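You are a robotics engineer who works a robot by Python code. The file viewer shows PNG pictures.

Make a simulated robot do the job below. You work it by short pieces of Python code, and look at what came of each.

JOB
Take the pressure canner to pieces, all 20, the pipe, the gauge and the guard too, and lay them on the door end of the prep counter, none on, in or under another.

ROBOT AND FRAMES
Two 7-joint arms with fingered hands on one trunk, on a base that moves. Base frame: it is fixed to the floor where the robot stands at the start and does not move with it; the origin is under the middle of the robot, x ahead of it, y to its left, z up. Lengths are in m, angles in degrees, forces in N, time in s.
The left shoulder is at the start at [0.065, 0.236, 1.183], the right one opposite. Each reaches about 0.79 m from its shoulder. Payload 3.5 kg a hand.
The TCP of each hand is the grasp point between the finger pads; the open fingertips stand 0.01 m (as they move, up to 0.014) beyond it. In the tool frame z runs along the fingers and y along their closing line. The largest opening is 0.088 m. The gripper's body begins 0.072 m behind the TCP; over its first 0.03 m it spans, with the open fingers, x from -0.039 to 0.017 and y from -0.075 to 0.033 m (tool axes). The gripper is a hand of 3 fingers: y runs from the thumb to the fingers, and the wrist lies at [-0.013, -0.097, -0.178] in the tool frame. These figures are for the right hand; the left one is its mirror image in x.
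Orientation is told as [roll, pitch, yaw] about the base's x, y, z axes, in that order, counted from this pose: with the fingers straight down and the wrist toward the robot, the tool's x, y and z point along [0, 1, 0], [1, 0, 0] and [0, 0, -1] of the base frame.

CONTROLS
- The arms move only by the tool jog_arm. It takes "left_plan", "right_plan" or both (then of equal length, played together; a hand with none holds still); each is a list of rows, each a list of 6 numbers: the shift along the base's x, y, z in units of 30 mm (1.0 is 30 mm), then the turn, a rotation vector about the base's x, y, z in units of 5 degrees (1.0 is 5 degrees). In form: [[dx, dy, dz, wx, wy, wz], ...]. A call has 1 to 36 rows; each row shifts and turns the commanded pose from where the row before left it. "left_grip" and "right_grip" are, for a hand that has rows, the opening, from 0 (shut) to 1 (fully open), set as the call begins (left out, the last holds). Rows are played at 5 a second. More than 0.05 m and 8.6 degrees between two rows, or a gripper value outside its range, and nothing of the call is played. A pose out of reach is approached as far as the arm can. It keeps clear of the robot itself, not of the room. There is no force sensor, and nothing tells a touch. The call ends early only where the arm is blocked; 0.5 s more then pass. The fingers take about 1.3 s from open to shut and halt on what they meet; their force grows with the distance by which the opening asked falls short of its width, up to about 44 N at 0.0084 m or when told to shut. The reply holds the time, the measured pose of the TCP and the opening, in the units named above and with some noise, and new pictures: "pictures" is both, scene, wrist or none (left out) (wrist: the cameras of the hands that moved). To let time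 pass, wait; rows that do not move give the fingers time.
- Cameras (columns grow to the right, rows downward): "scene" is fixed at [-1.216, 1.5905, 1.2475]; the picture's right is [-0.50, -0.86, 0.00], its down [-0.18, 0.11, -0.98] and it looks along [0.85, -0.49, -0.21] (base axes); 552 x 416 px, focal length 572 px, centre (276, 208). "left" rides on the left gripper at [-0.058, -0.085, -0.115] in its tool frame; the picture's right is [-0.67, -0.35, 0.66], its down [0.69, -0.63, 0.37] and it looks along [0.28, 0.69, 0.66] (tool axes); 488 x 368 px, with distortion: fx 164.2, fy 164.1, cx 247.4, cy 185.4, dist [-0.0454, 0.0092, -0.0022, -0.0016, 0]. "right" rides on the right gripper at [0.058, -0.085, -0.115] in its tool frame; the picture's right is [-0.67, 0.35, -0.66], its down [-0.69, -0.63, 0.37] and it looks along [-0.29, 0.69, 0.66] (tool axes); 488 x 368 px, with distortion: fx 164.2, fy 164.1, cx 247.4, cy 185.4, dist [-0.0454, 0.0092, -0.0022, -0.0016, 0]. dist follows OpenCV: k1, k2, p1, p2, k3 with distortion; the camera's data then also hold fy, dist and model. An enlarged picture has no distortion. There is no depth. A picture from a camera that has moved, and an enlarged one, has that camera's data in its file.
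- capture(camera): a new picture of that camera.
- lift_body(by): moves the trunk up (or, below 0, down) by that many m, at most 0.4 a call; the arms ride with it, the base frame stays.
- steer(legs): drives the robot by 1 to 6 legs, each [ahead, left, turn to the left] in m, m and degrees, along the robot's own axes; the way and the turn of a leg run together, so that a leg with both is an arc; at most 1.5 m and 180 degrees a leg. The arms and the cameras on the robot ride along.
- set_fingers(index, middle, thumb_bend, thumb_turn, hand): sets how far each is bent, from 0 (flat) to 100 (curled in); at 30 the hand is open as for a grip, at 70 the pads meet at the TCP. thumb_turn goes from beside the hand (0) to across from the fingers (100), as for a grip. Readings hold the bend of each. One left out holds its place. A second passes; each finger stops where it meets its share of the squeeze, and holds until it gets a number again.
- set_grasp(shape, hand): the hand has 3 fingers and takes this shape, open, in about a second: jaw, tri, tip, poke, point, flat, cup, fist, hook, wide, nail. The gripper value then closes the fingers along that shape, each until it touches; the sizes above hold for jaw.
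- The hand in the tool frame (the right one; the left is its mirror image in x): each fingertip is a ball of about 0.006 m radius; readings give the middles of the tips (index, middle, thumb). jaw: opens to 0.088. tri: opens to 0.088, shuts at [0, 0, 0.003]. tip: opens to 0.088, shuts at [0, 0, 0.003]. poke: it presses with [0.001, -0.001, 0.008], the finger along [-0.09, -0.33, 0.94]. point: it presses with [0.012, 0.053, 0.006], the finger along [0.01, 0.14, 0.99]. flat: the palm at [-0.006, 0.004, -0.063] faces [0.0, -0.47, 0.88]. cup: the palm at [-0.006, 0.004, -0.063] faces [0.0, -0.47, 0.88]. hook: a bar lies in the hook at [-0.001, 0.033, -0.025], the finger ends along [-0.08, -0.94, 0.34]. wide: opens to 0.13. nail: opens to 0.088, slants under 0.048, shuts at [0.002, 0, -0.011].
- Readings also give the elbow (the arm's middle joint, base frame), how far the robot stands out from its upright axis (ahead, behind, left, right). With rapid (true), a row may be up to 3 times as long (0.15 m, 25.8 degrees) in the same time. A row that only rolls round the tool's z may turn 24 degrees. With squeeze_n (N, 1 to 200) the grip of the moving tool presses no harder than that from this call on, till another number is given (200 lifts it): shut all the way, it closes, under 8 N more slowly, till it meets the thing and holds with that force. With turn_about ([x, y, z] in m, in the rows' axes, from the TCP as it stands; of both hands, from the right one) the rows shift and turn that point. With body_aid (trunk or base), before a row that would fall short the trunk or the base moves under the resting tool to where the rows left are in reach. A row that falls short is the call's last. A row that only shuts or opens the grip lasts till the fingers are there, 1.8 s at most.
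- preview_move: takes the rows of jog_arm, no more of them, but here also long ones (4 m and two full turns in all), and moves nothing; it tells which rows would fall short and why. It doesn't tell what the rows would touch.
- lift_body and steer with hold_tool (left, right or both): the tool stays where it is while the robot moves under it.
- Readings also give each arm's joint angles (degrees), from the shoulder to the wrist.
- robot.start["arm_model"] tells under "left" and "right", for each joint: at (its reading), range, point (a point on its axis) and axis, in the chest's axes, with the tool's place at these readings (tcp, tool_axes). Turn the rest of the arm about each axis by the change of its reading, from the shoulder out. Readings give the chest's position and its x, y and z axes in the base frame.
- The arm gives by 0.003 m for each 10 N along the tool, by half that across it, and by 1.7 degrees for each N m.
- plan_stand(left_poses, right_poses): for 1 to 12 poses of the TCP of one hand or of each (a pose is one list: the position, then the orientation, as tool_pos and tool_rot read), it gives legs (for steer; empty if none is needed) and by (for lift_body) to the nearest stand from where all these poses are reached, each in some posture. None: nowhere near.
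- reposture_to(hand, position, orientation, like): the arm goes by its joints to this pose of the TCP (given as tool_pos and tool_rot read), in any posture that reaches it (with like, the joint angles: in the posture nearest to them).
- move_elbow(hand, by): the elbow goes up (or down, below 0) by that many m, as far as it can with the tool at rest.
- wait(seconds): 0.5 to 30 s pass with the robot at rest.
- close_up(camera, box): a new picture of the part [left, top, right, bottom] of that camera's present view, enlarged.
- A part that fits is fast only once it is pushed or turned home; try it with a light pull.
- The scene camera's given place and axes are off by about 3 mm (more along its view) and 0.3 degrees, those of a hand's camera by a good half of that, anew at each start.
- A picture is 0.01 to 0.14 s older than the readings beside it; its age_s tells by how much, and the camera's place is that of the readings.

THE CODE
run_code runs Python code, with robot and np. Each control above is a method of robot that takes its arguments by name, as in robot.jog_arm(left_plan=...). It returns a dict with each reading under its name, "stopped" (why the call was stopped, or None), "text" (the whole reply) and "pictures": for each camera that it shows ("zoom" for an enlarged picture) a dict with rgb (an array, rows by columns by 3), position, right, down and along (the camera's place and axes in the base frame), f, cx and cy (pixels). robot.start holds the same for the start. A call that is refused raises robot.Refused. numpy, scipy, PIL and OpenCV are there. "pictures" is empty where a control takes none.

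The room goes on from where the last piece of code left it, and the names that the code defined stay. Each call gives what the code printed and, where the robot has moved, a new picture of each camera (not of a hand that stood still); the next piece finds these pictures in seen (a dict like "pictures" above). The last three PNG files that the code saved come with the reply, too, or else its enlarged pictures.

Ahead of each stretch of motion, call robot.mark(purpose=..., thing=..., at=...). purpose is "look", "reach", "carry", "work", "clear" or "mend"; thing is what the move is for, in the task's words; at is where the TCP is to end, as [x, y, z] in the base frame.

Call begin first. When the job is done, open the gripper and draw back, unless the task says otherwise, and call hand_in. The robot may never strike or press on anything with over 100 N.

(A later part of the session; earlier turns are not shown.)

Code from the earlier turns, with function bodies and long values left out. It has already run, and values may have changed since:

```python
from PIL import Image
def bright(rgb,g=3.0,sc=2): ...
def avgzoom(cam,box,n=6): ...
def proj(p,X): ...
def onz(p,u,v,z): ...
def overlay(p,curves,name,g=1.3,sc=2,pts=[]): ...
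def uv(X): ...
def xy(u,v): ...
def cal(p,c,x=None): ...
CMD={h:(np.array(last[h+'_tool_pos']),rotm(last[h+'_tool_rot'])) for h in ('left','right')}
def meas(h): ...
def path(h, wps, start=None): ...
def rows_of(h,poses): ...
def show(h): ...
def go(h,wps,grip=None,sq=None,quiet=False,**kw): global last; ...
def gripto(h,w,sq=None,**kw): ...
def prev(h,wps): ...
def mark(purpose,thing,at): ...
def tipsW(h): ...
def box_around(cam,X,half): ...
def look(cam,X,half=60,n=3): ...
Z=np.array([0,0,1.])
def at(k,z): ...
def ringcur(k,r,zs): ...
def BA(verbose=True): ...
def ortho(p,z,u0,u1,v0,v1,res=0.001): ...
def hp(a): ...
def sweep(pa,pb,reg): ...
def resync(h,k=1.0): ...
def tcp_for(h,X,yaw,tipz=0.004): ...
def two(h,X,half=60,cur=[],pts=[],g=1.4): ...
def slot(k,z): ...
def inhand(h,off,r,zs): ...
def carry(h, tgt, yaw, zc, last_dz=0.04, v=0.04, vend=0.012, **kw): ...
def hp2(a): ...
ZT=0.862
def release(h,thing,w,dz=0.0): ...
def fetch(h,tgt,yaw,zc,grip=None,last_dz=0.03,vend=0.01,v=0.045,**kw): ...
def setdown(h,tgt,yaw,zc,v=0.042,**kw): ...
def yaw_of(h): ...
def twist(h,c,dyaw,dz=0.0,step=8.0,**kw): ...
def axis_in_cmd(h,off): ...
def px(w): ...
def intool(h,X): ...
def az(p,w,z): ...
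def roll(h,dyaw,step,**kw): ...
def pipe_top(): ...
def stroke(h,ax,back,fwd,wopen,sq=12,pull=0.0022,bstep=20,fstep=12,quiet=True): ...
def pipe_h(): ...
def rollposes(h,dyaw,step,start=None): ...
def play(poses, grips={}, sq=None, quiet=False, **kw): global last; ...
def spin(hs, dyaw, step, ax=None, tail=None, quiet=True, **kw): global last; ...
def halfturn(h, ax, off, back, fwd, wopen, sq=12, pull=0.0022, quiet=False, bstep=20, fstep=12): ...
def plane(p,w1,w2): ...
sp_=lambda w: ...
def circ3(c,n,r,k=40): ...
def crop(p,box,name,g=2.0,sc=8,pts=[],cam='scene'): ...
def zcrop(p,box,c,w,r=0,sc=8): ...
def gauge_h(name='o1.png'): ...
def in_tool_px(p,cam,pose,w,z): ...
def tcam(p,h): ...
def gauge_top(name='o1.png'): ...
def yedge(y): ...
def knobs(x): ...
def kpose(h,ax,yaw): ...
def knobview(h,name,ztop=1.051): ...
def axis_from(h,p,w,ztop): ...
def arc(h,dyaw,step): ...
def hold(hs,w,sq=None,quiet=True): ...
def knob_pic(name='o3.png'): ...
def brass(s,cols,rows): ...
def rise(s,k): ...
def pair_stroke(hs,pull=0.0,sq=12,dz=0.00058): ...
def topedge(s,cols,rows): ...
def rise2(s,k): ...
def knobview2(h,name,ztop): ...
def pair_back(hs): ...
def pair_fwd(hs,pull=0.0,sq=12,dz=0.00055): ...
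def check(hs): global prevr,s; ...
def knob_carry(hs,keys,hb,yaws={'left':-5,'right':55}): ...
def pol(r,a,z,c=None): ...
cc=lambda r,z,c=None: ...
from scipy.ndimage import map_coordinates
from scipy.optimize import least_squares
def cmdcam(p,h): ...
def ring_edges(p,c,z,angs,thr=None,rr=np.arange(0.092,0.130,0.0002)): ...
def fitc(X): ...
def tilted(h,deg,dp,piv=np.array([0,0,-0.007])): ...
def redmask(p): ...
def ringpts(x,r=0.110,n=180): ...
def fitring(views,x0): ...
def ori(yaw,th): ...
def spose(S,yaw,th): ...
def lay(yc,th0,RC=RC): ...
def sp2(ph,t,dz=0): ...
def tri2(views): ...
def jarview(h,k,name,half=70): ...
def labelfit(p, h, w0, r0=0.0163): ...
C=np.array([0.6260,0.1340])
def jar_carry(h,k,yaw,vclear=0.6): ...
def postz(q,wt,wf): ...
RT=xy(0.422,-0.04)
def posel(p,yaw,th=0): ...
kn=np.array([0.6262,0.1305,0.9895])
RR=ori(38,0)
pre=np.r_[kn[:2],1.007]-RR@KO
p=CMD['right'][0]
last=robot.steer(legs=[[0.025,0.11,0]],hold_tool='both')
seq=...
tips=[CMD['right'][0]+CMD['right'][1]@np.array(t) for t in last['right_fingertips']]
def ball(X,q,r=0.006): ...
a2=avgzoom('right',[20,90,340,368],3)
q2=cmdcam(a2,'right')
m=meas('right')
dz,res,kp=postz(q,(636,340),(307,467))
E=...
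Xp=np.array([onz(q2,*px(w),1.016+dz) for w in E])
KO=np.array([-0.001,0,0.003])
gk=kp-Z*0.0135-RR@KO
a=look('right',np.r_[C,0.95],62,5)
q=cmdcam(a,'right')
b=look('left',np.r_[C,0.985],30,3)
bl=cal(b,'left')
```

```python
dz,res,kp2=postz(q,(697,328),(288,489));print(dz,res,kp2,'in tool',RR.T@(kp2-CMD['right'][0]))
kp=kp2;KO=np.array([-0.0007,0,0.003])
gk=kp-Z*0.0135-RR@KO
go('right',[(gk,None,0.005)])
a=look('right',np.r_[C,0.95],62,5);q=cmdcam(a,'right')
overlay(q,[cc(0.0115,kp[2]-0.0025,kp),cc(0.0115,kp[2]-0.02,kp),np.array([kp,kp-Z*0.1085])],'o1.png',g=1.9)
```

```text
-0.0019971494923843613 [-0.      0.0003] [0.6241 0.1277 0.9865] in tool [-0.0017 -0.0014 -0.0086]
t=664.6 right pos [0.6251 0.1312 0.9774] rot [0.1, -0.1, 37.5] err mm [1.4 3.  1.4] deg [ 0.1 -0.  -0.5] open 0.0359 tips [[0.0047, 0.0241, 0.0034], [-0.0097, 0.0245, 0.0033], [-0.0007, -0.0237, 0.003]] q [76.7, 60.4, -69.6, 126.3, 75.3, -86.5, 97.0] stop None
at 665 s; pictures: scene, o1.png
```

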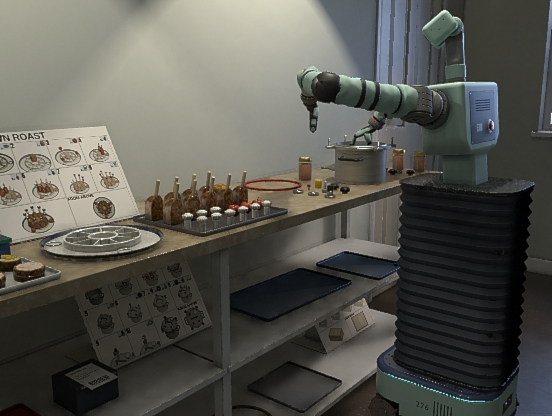

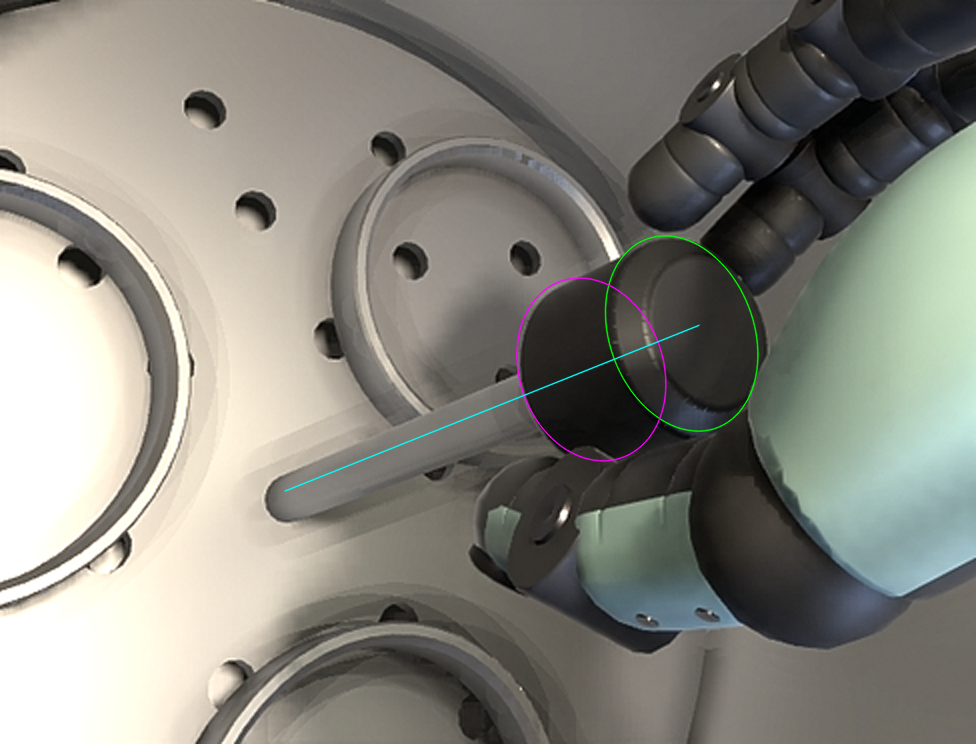

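```python
gripto('right',0.0,sq=20)
box=[195,175,285,262]
g0=avgzoom('right',box,2)
mark('carry','rack',np.r_[RT,0.972])
sh=np.array([0.0003,0.0035,0])
go('right',[(gk+Z*0.004+sh*0.3,None,0.004,0.001),(gk+Z*0.018+sh,None,0.005)])
g1=avgzoom('right',box,2)
Image.fromarray(np.hstack([bright(x['rgb'],1.9,1) for x in (g0,g1)])).save('o1.png')
a2=avgzoom('right',[20,90,340,368],3);q2=cmdcam(a2,'right');overlay(q2,[],'o3.png',g=1.9)
b=look('left',np.r_[C,1.0],30,3);bl=cal(b,'left');overlay(bl,[],'o2.png',g=1.7)
```

```text
t=665.9 right pos [0.6249 0.1311 0.9772] rot [0.1, -0.1, 37.5] err mm [1.2 2.9 1.2] deg [ 0.1 -0.  -0.5] open 0.0194 tips [[0.0054, 0.0136, 0.0036], [-0.0091, 0.0148, 0.0031], [-0.0003, -0.0144, 0.0025]] q [76.7, 60.4, -69.6, 126.3, 75.3, -86.5, 97.0] stop None
t=667.2 right pos [0.6242 0.1338 0.9947] rot [0.1, -0.1, 37.5] err mm [0.2 2.1 0.7] deg [ 0.1 -0.  -0.5] open 0.016 tips [[0.0054, 0.0136, 0.0036], [-0.0091, 0.0148, 0.0031], [-0.0003, -0.0144, 0.0025]] q [79.1, 60.9, -68.8, 126.7, 78.7, -87.8, 97.4] stop None
at 667 s; pictures: scene, right, o1.png, o3.png, o2.png
```

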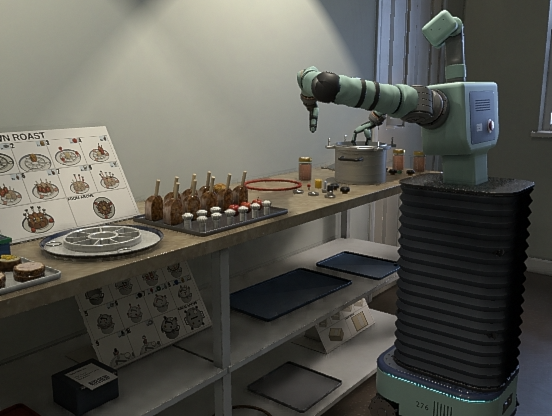

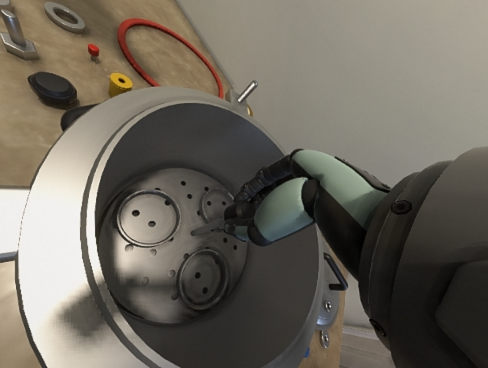

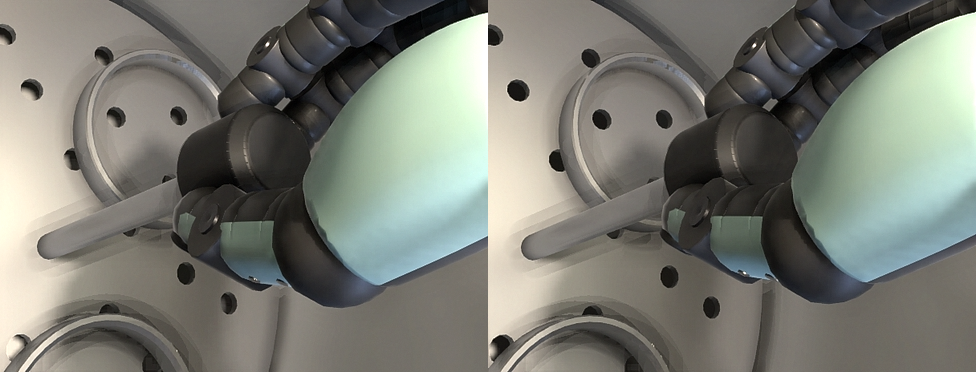

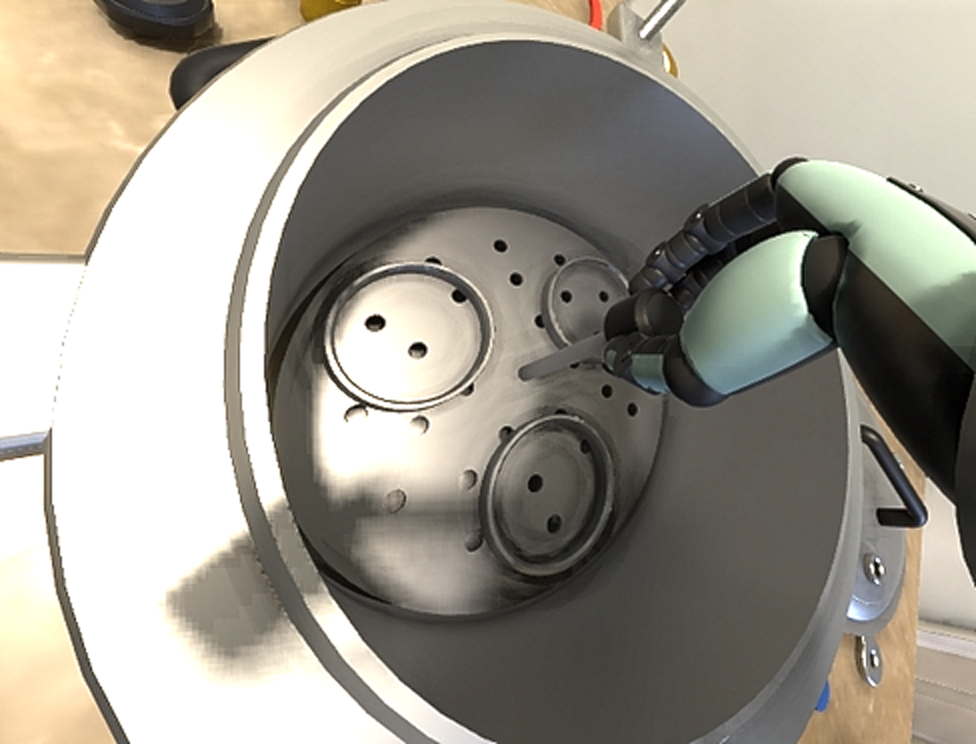

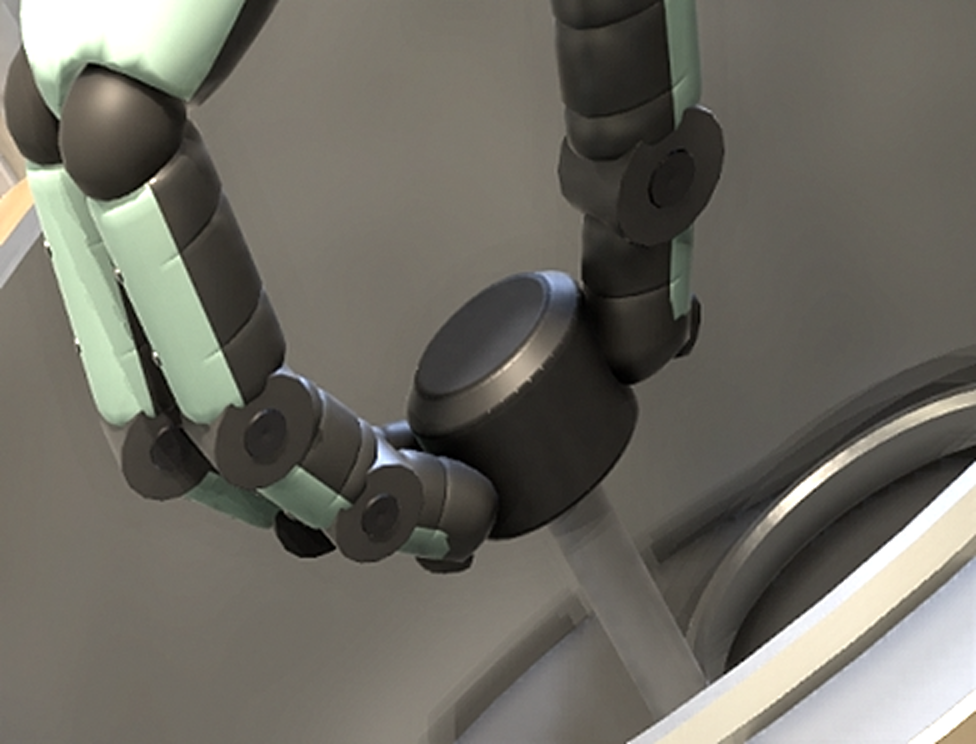

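```python
def lipfit(q,z=1.015,c0=np.array([0.625,0.132])):
    g=q['rgb'].astype(float).mean(2);rr=np.arange(0.090,0.110,0.0002);P_=[]
    for t in range(0,360,4):
        X=np.array([pol(r,t,z,c0) for r in rr]);w=proj(q,X)
        if w.min()<2 or w[:,0].max()>g.shape[1]-3 or w[:,1].max()>g.shape[0]-3: continue
        if ((X[0]-q['position'])@q['along'])<0.02: continue
        v=np.log(map_coordinates(g,[w[:,1],w[:,0]],order=1)+5);d=np.convolve(v,[1,1,0,-1,-1],'same')[3:-3]
        if d.max()>0.35: P_.append(X[3+np.argmax(d>0.8*d.max())])
    P_=np.array(P_);f=lambda x: np.hypot(P_[:,0]-x[0],P_[:,1]-x[1])-x[2]
    r=least_squares(f,[*c0,0.1],loss='cauchy',f_scale=0.0004);return r.x,len(P_),np.median(abs(f(r.x)))
ft=RR.T@(onz(q2,*px((524,373)),kp[2]-0.1085+0.018)-CMD['right'][0]);print('foot in tool',ft)
def centring():
    a2=avgzoom('right',[20,90,340,368],3);q2=cmdcam(a2,'right');x,n,e_=lipfit(q2);f=CMD['right'][0]+RR@ft
    print('lip',np.round(x,4),n,round(e_,5),'foot',np.round(f,4),'offset mm',np.round((f[:2]-x[:2])*1000,1))
    overlay(q2,[cc(x[2],1.015,x[:2]),cc(0.095,f[2],f[:2])],'o3.png',g=1.8,pts=[f]);return x[:2]-f[:2]
off=centring()
p=CMD['right'][0]+np.r_[np.clip(off,-0.003,0.003),0]
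go('right',[(p+Z*0.015,None,0.008,0.003),(p+Z*0.07,None,0.011)])
off=centring()
g2=avgzoom('right',box,2);Image.fromarray(np.hstack([bright(x['rgb'],1.9,1) for x in (g1,g2)])).save('o1.png')
```

```text
foot in tool [-0.0002 -0.0009  0.098 ]
lip [0.6251 0.1326 0.1008] 56 0.00019 foot [0.6234 0.131  0.896 ] offset mm [-1.7 -1.6]
t=668.9 right pos [0.6269 0.1365 1.0648] rot [0.1, -0.1, 37.5] err mm [1.2 3.2 0.8] deg [ 0.1 -0.  -0.5] open 0.0159 tips [[0.0054, 0.0136, 0.0036], [-0.0091, 0.0148, 0.0031], [-0.0003, -0.0144, 0.0025]] q [88.4, 63.3, -65.5, 125.1, 92.4, -91.3, 95.6] stop None
lip [0.6239 0.1308 0.1   ] 74 0.0001 foot [0.6251 0.1326 0.966 ] offset mm [1.1 1.8]
at 669 s; pictures: scene, right, o3.png, o1.png
```

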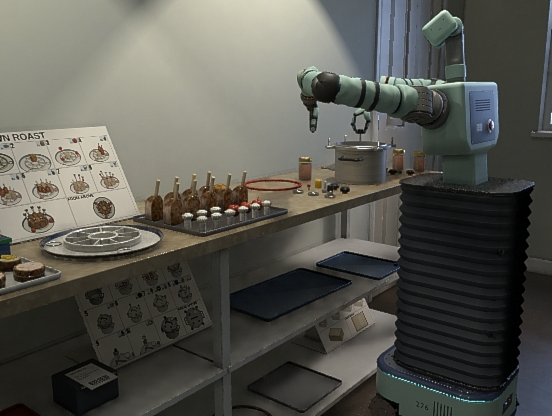

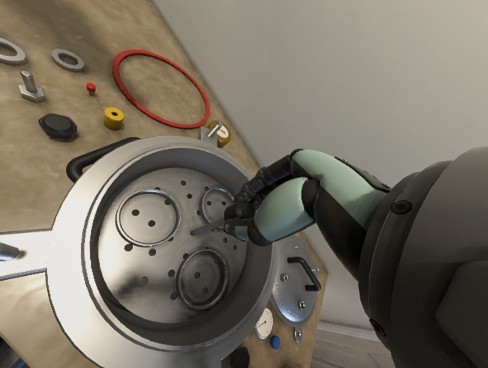

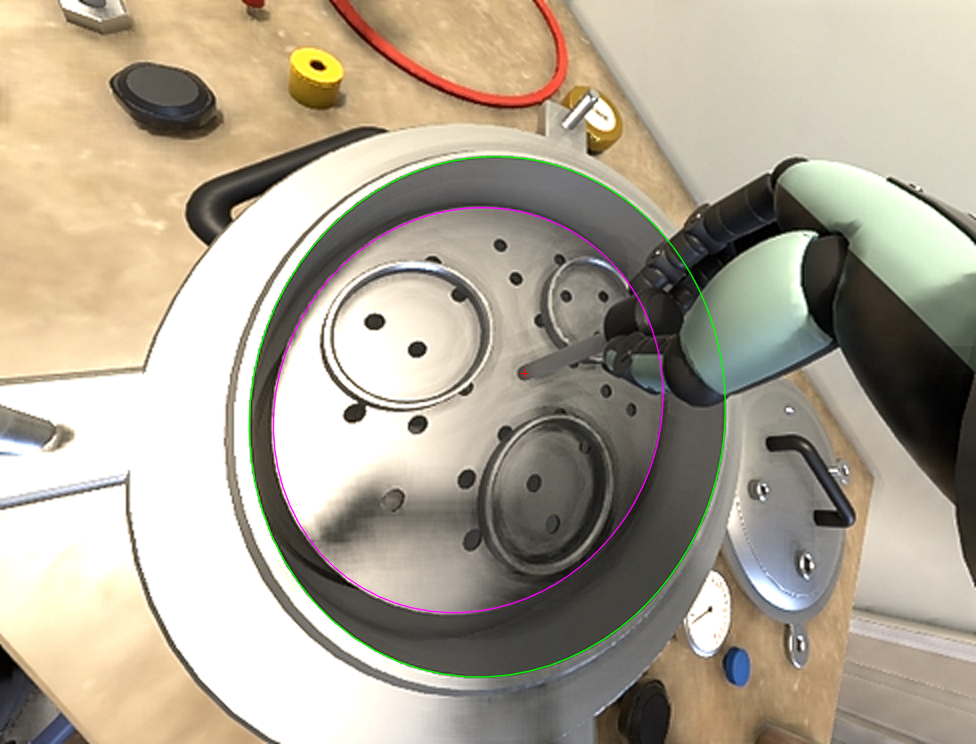

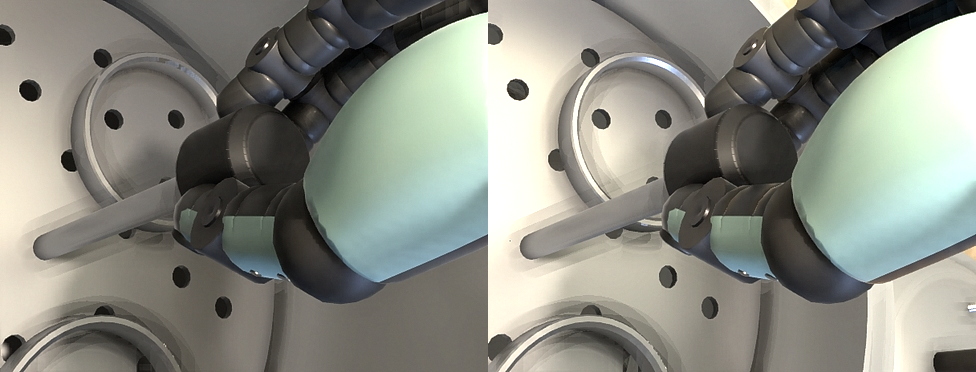

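```python
p=CMD['right'][0]+np.r_[off*1.3,0]
go('right',[(p+Z*0.02,None,0.009,0.003),(np.r_[p[:2],1.165],None,0.011)])
g3=avgzoom('right',box,2);Image.fromarray(np.hstack([bright(x['rgb'],1.9,1) for x in (g1,g3)])).save('o1.png')
m=meas('right')[0]
s=avgzoom('scene',[322,106,398,163],3);sS=cal(s,'scene');overlay(sS,[cc(0.095,m[2]-0.098,m[:2])],'o2.png',g=1.8)
a2=avgzoom('right',[20,90,340,368],3);overlay(cal(a2,'right'),[cc(0.095,ZT,RT)],'o3.png',g=1.4)
```

```text
t=671.3 right pos [0.625 0.132 1.166] rot [0.1, 0.0, 37.5] err mm [0.8 1.  1. ] deg [ 0.1  0.1 -0.5] open 0.0159 tips [[0.0054, 0.0136, 0.0036], [-0.0091, 0.0148, 0.0031], [-0.0003, -0.0144, 0.0025]] q [101.6, 66.3, -61.9, 119.1, 111.3, -97.5, 91.8] stop None
at 671 s; pictures: scene, right, o1.png, o2.png, o3.png
```

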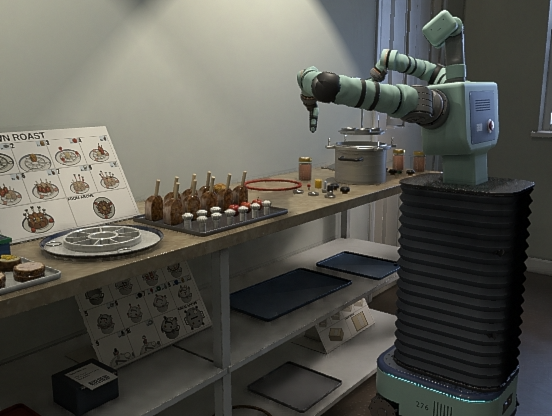

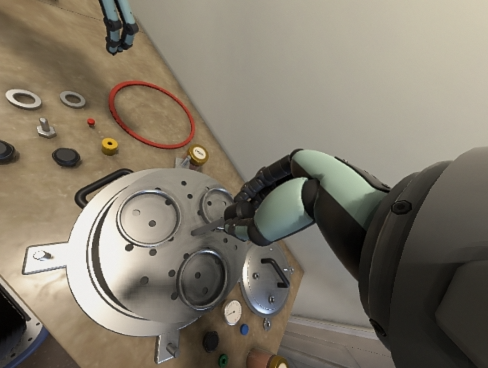

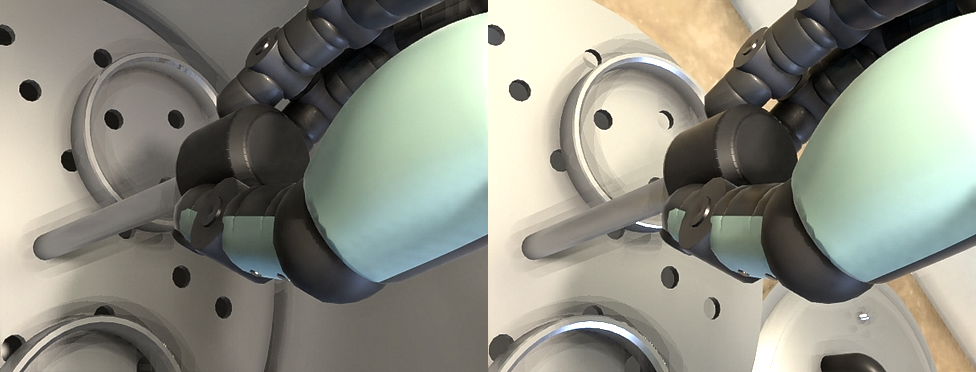

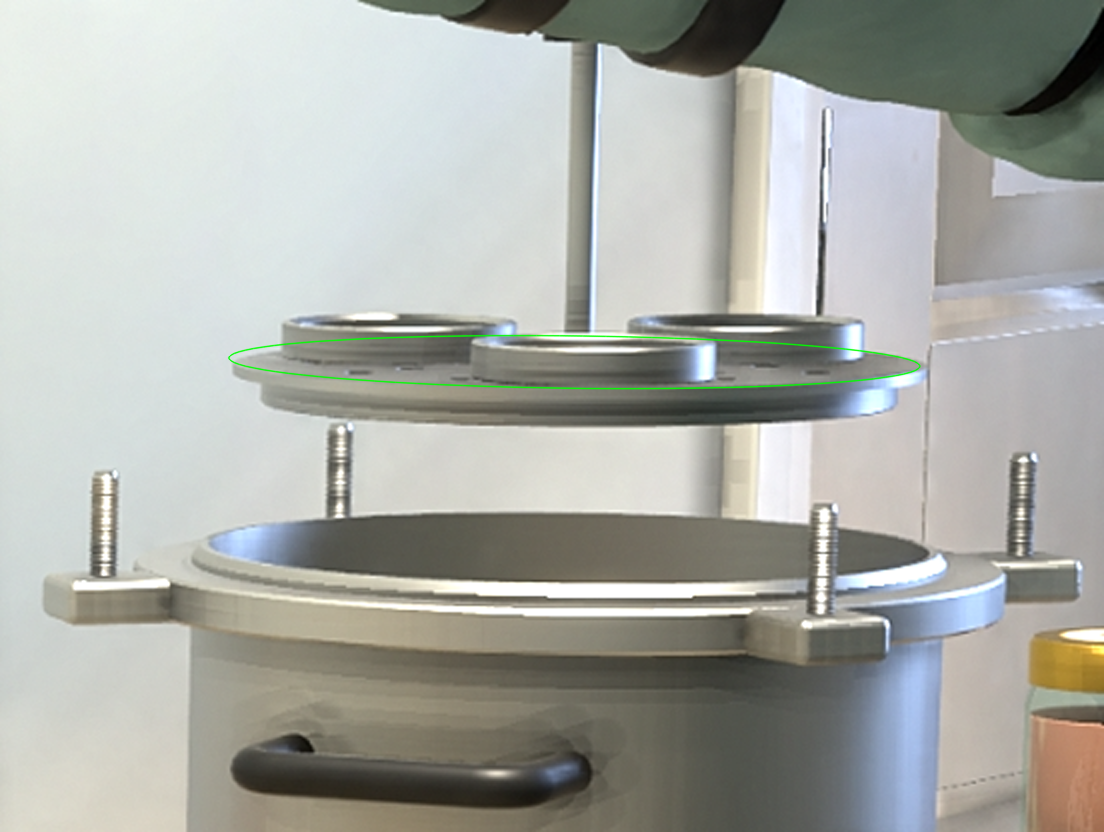

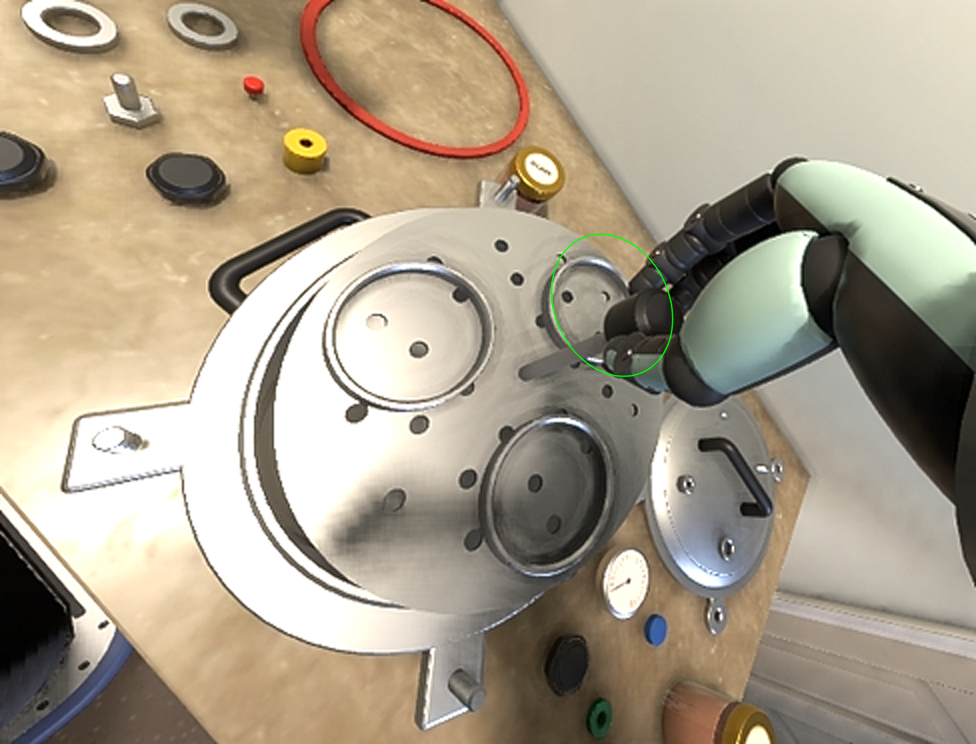

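```python
tg=np.r_[RT,ZT+0.109]-np.r_[(RR@ft)[:2],0]-[0.001,0.002,0]
p=CMD['right'][0].copy();d=(tg-p)*[1,1,0];d/=np.linalg.norm(d)
wp=[(p+d*0.012,None,0.008,0.004),(np.r_[tg[:2],1.165],None,0.018,0.022),(tg+Z*0.04,None,0.016,0.008),(tg+Z*0.012,None,0.010,0.003),(tg+Z*0.003,None,0.005)]
pp=path('right',wp);print([np.round(np.r_[uv(p[0]),p[0][2]],3).tolist() for p in pp])
r=robot.preview_move(right_plan=rows_of('right',pp[:36]));print(len(pp),r['text'][:100])
mark('carry','rack',tg)
if 'every row' in r['text']:
    go('right',wp)
    g4=avgzoom('right',box,2);Image.fromarray(np.hstack([bright(x['rgb'],1.9,1) for x in (g1,g4)])).save('o1.png')
    s=look('scene',np.r_[RT,ZT+0.04],26,3);sS=cal(s,'scene');overlay(sS,[cc(0.088,ZT,RT)],'o2.png',g=1.8)
    a2=avgzoom('right',[20,90,340,368],3);overlay(cal(a2,'right'),[],'o3.png',g=1.4)
```

```text
[[0.178, -0.005, 1.165], [0.19, -0.007, 1.165], [0.207, -0.009, 1.165], [0.224, -0.012, 1.165], [0.242, -0.014, 1.165], [0.259, -0.017, 1.165], [0.276, -0.02, 1.165], [0.294, -0.022, 1.165], [0.311, -0.025, 1.165], [0.328, -0.027, 1.165], [0.345, -0.03, 1.165], [0.363, -0.032, 1.165], [0.38, -0.035, 1.165], [0.397, -0.038, 1.165], [0.411, -0.04, 1.163], [0.419, -0.041, 1.154], [0.421, -0.041, 1.14], [0.421, -0.041, 1.124], [0.421, -0.041, 1.109], [0.421, -0.041, 1.093], [0.421, -0.041, 1.077], [0.421, -0.041, 1.062], [0.421, -0.041, 1.046], [0.421, -0.041, 1.031], [0.421, -0.041, 1.016], [0.421, -0.041, 1.004], [0.421, -0.041, 0.994], [0.421, -0.041, 0.985], [0.421, -0.041, 0.979], [0.421, -0.041, 0.974]]
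30 every row is in reach
right fingertips at the last pose, as now bent (base frame): [[0.88, 0.203, 0.
t=678.3 right pos [0.8728 0.1896 0.9756] rot [0.1, 0.0, 37.5] err mm [1.3 0.5 1.6] deg [ 0.1  0.1 -0.5] open 0.0158 tips [[0.0054, 0.0136, 0.0036], [-0.0082, 0.0139, 0.0033], [-0.0003, -0.0154, 0.0022]] q [82.1, 34.3, -59.8, 50.4, 85.3, -65.8, 35.2] stop None
at 678 s; pictures: scene, right, o1.png, o2.png, o3.png
```

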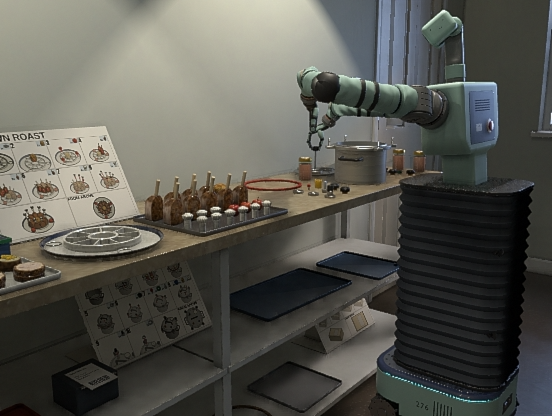

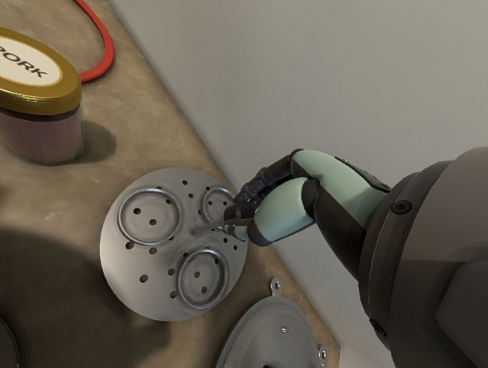

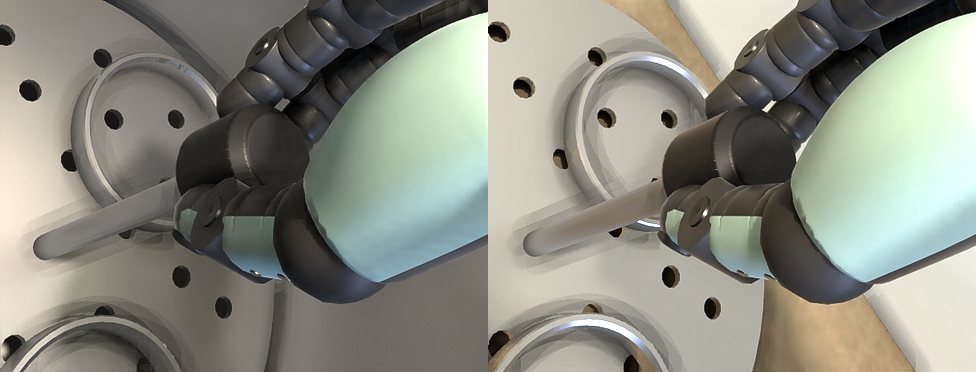

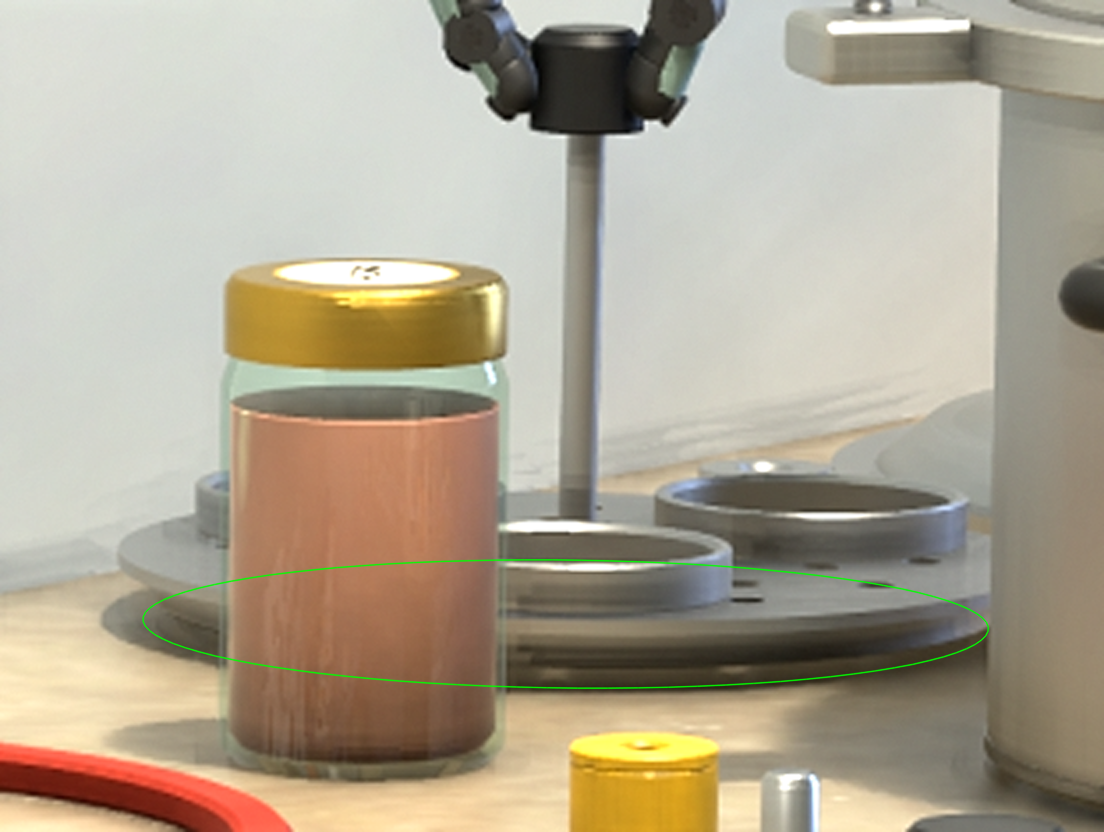

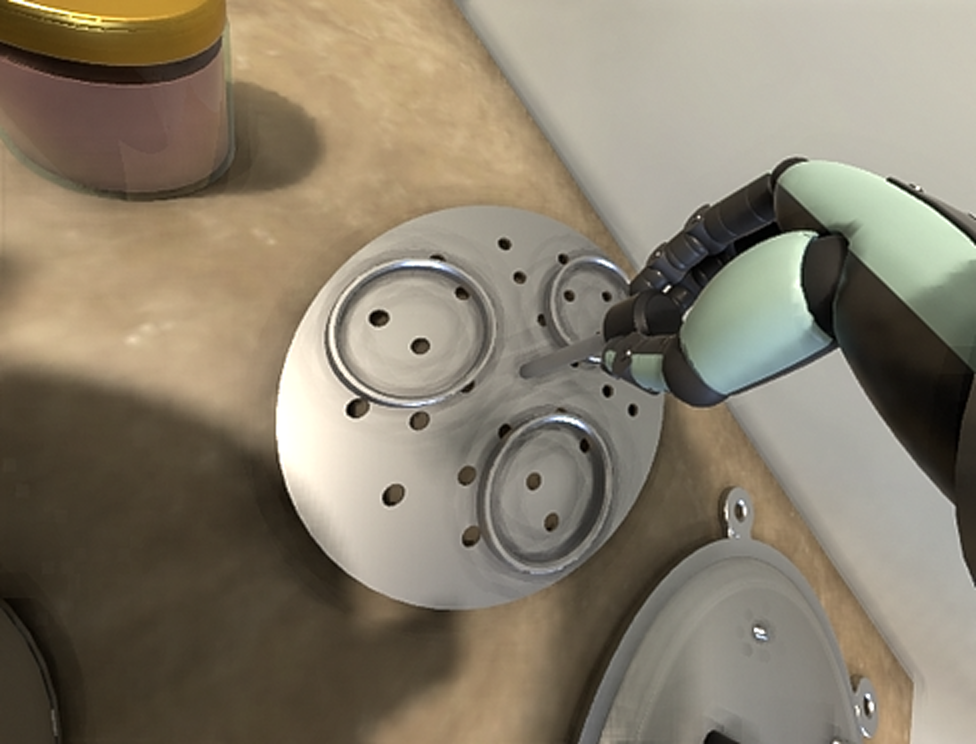

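```python
p=CMD['right'][0].copy()
go('right',[(p-Z*0.005,None,0.003)])
mark('clear','rack',np.r_[xy(0.03,-0.17),1.13])
gripto('right',0.046)
s=look('scene',np.r_[RT,ZT+0.04],26,3);overlay(cal(s,'scene'),[cc(0.088,ZT,RT)],'o2.png',g=1.8)
p=CMD['right'][0].copy();pl=CMD['left'][0].copy()
pR=path('right',[(p+Z*0.035,None,0.012,0.008),(np.r_[p[:2],1.11],None,0.028,0.04),(np.r_[xy(0.05,-0.16),1.14],30,0.034)])
pL=path('left',[(np.r_[xy(0.05,0.33),1.13],-5,0.018)])
for h,v in (('right',pR),('left',pL)):
    r=robot.preview_move(**{h+'_plan':rows_of(h,v)});print(h,len(v),r['text'][:60])
play({'right':pR,'left':pL})
a=avgzoom('right',[0,60,340,368],3);overlay(cal(a,'right'),[],'o1.png',g=1.3)
b=avgzoom('left',[148,60,488,368],3);overlay(cal(b,'left'),[],'o3.png',g=1.3)
```

```text
t=678.9 right pos [0.8719 0.1899 0.9707] rot [0.1, -0.1, 37.5] err mm [0.4 0.8 1.7] deg [ 0.1 -0.  -0.5] open 0.0158 tips [[0.0054, 0.0136, 0.0036], [-0.0082, 0.0139, 0.0033], [-0.0003, -0.0154, 0.0022]] q [81.8, 34.1, -59.9, 50.2, 85.0, -65.3, 35.0] stop None
t=680.5 right pos [0.8708 0.191  0.9696] rot [0.1, -0.1, 37.5] err mm [-0.7  1.9  0.6] deg [ 0.1 -0.  -0.5] open 0.0456 tips [[0.0046, 0.029, 0.0031], [-0.0086, 0.0291, 0.0028], [0.0001, -0.0296, 0.0033]] q [81.7, 34.0, -59.9, 50.2, 84.9, -65.2, 35.0] stop None
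right 19 every row is in reach
right fingertips at the last pose, as 
left 9 every row is in reach
left fingertips at the last pose, as n
t=686.0 right pos [ 0.5697 -0.0576  1.1425] rot [0.2, -0.2, 29.3] err mm [-0.6  0.7  2.5] deg [ 0.3 -0.1 -0.7] open 0.0456 tips [[0.0046, 0.029, 0.0031], [-0.0086, 0.0291, 0.0028], [0.0001, -0.0296, 0.0033]] q [51.3, 119.0, -17.3, 144.0, 119.9, -71.1, 72.5] stop None
t=686.0 left pos [0.3895 0.397  1.1297] rot [-0.1, 0.0, -5.0] err mm [-0.3 -0.2 -0.3] deg [-0.1  0.  -0. ] open 0.0669 tips [[-0.0047, 0.0397, 0.0033], [0.0103, 0.0384, 0.0023], [-0.0004, -0.0398, 0.0018]] q [43.3, 87.3, 0.1, 144.0, 124.2, -99.2, 74.7] stop None
at 686 s; pictures: scene, right, left, o2.png, o1.png, o3.png
```

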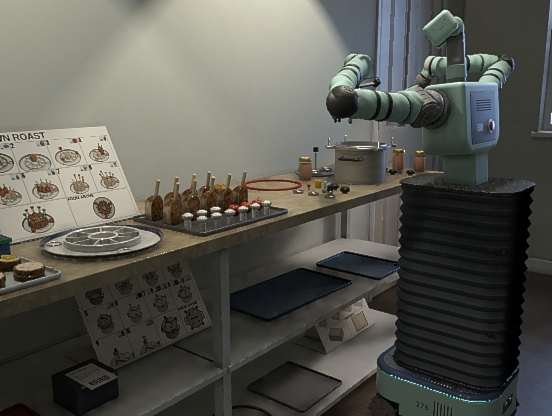

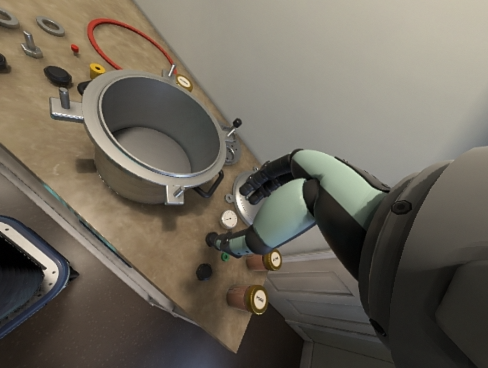

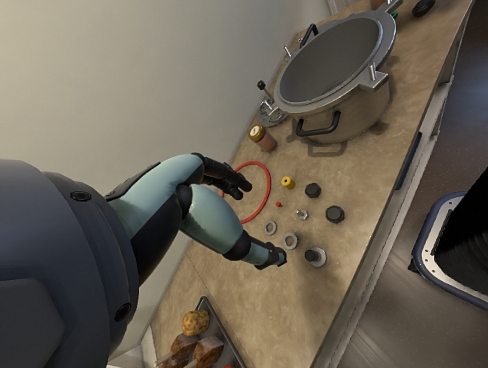

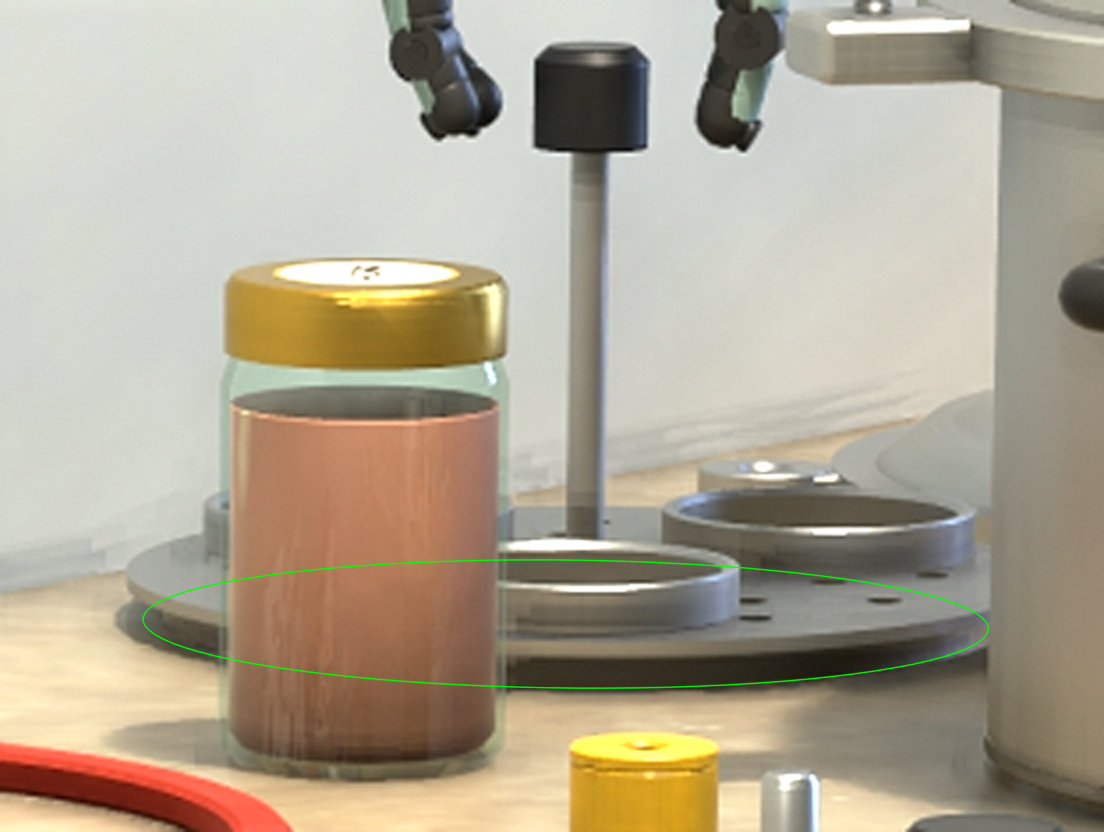

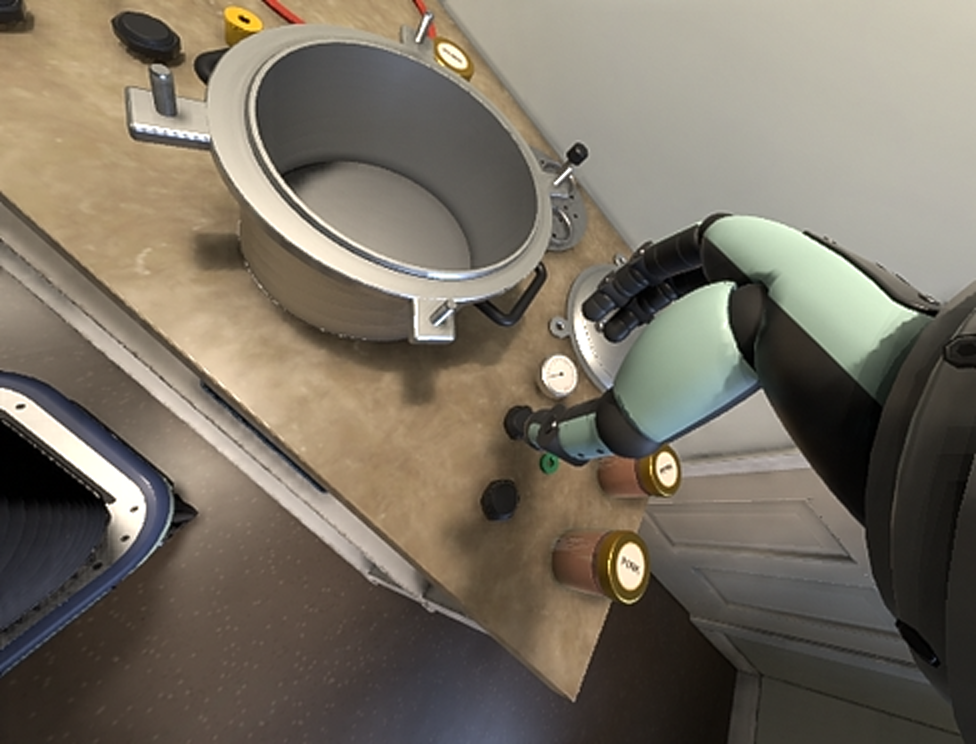

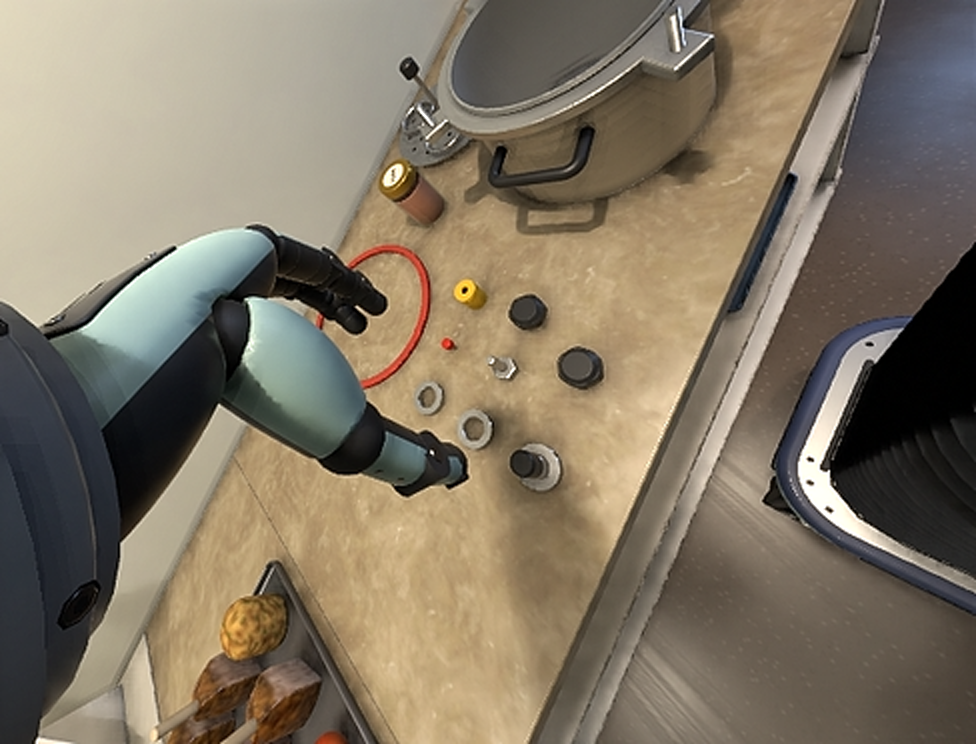

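```python
s=avgzoom('scene',[236,120,436,230],4);Image.fromarray(bright(s['rgb'],1.6,2)).save('o1.png')
now=robot.capture(camera='scene')['pictures']['scene']['rgb'];st=robot.start['pictures']['scene']['rgb']
Image.fromarray(np.hstack([bright(st,1.4,1),bright(now,1.4,1)])).save('o2.png')
a=look('right',slot('cap',ZT+0.01),55,3);overlay(cal(a,'right'),[],'o3.png',g=1.5,pts=[slot(k,ZT) for k in ['gauge','cap','seal','kFR','kNR']])
```

```text
at 686 s; pictures: o1.png, o2.png, o3.png
```

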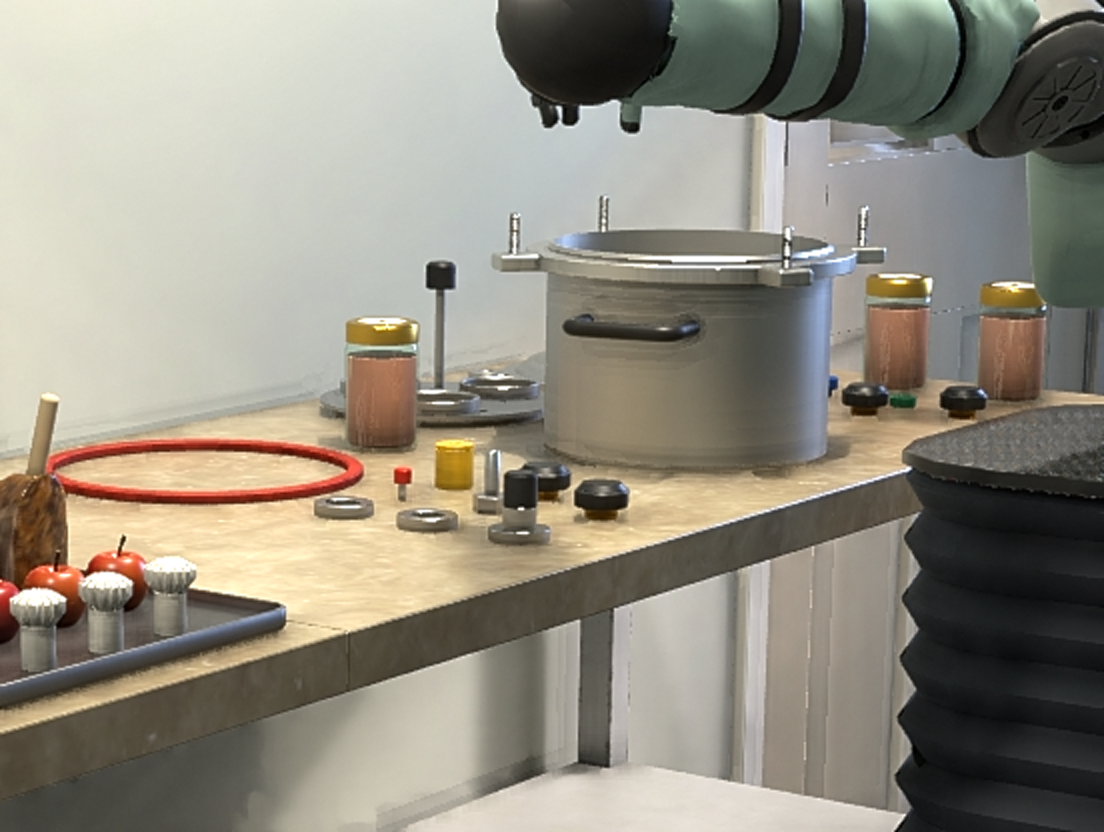

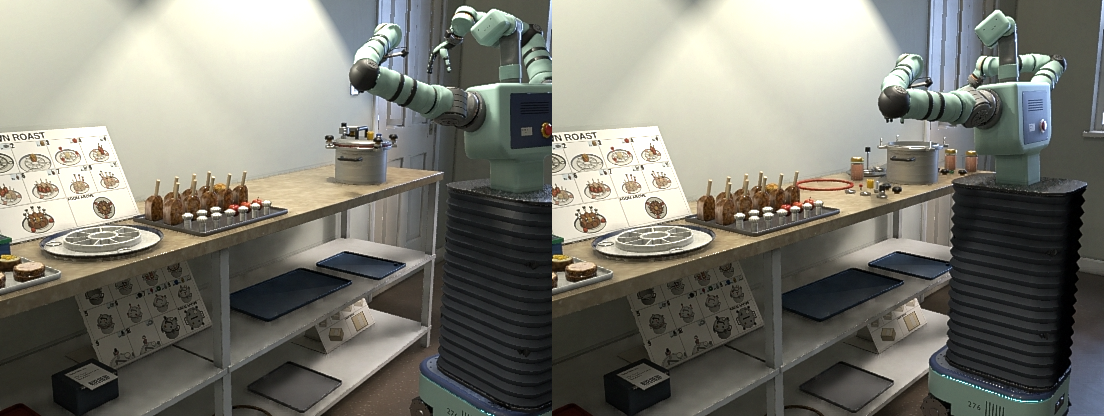

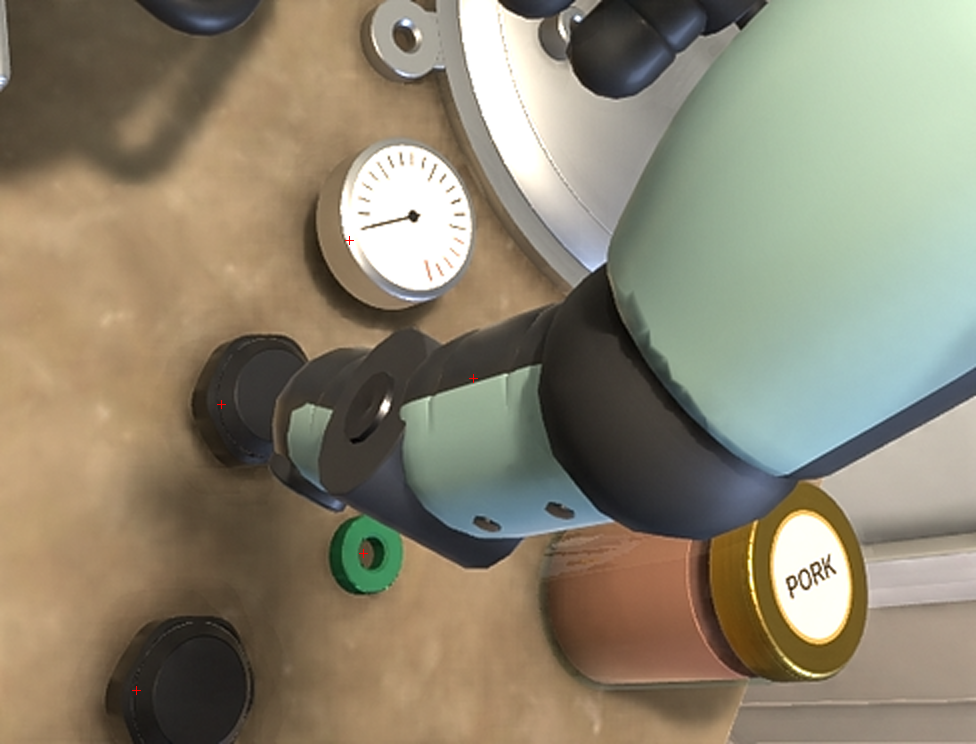

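Request:
hand_in()

```text
Handed in.
```

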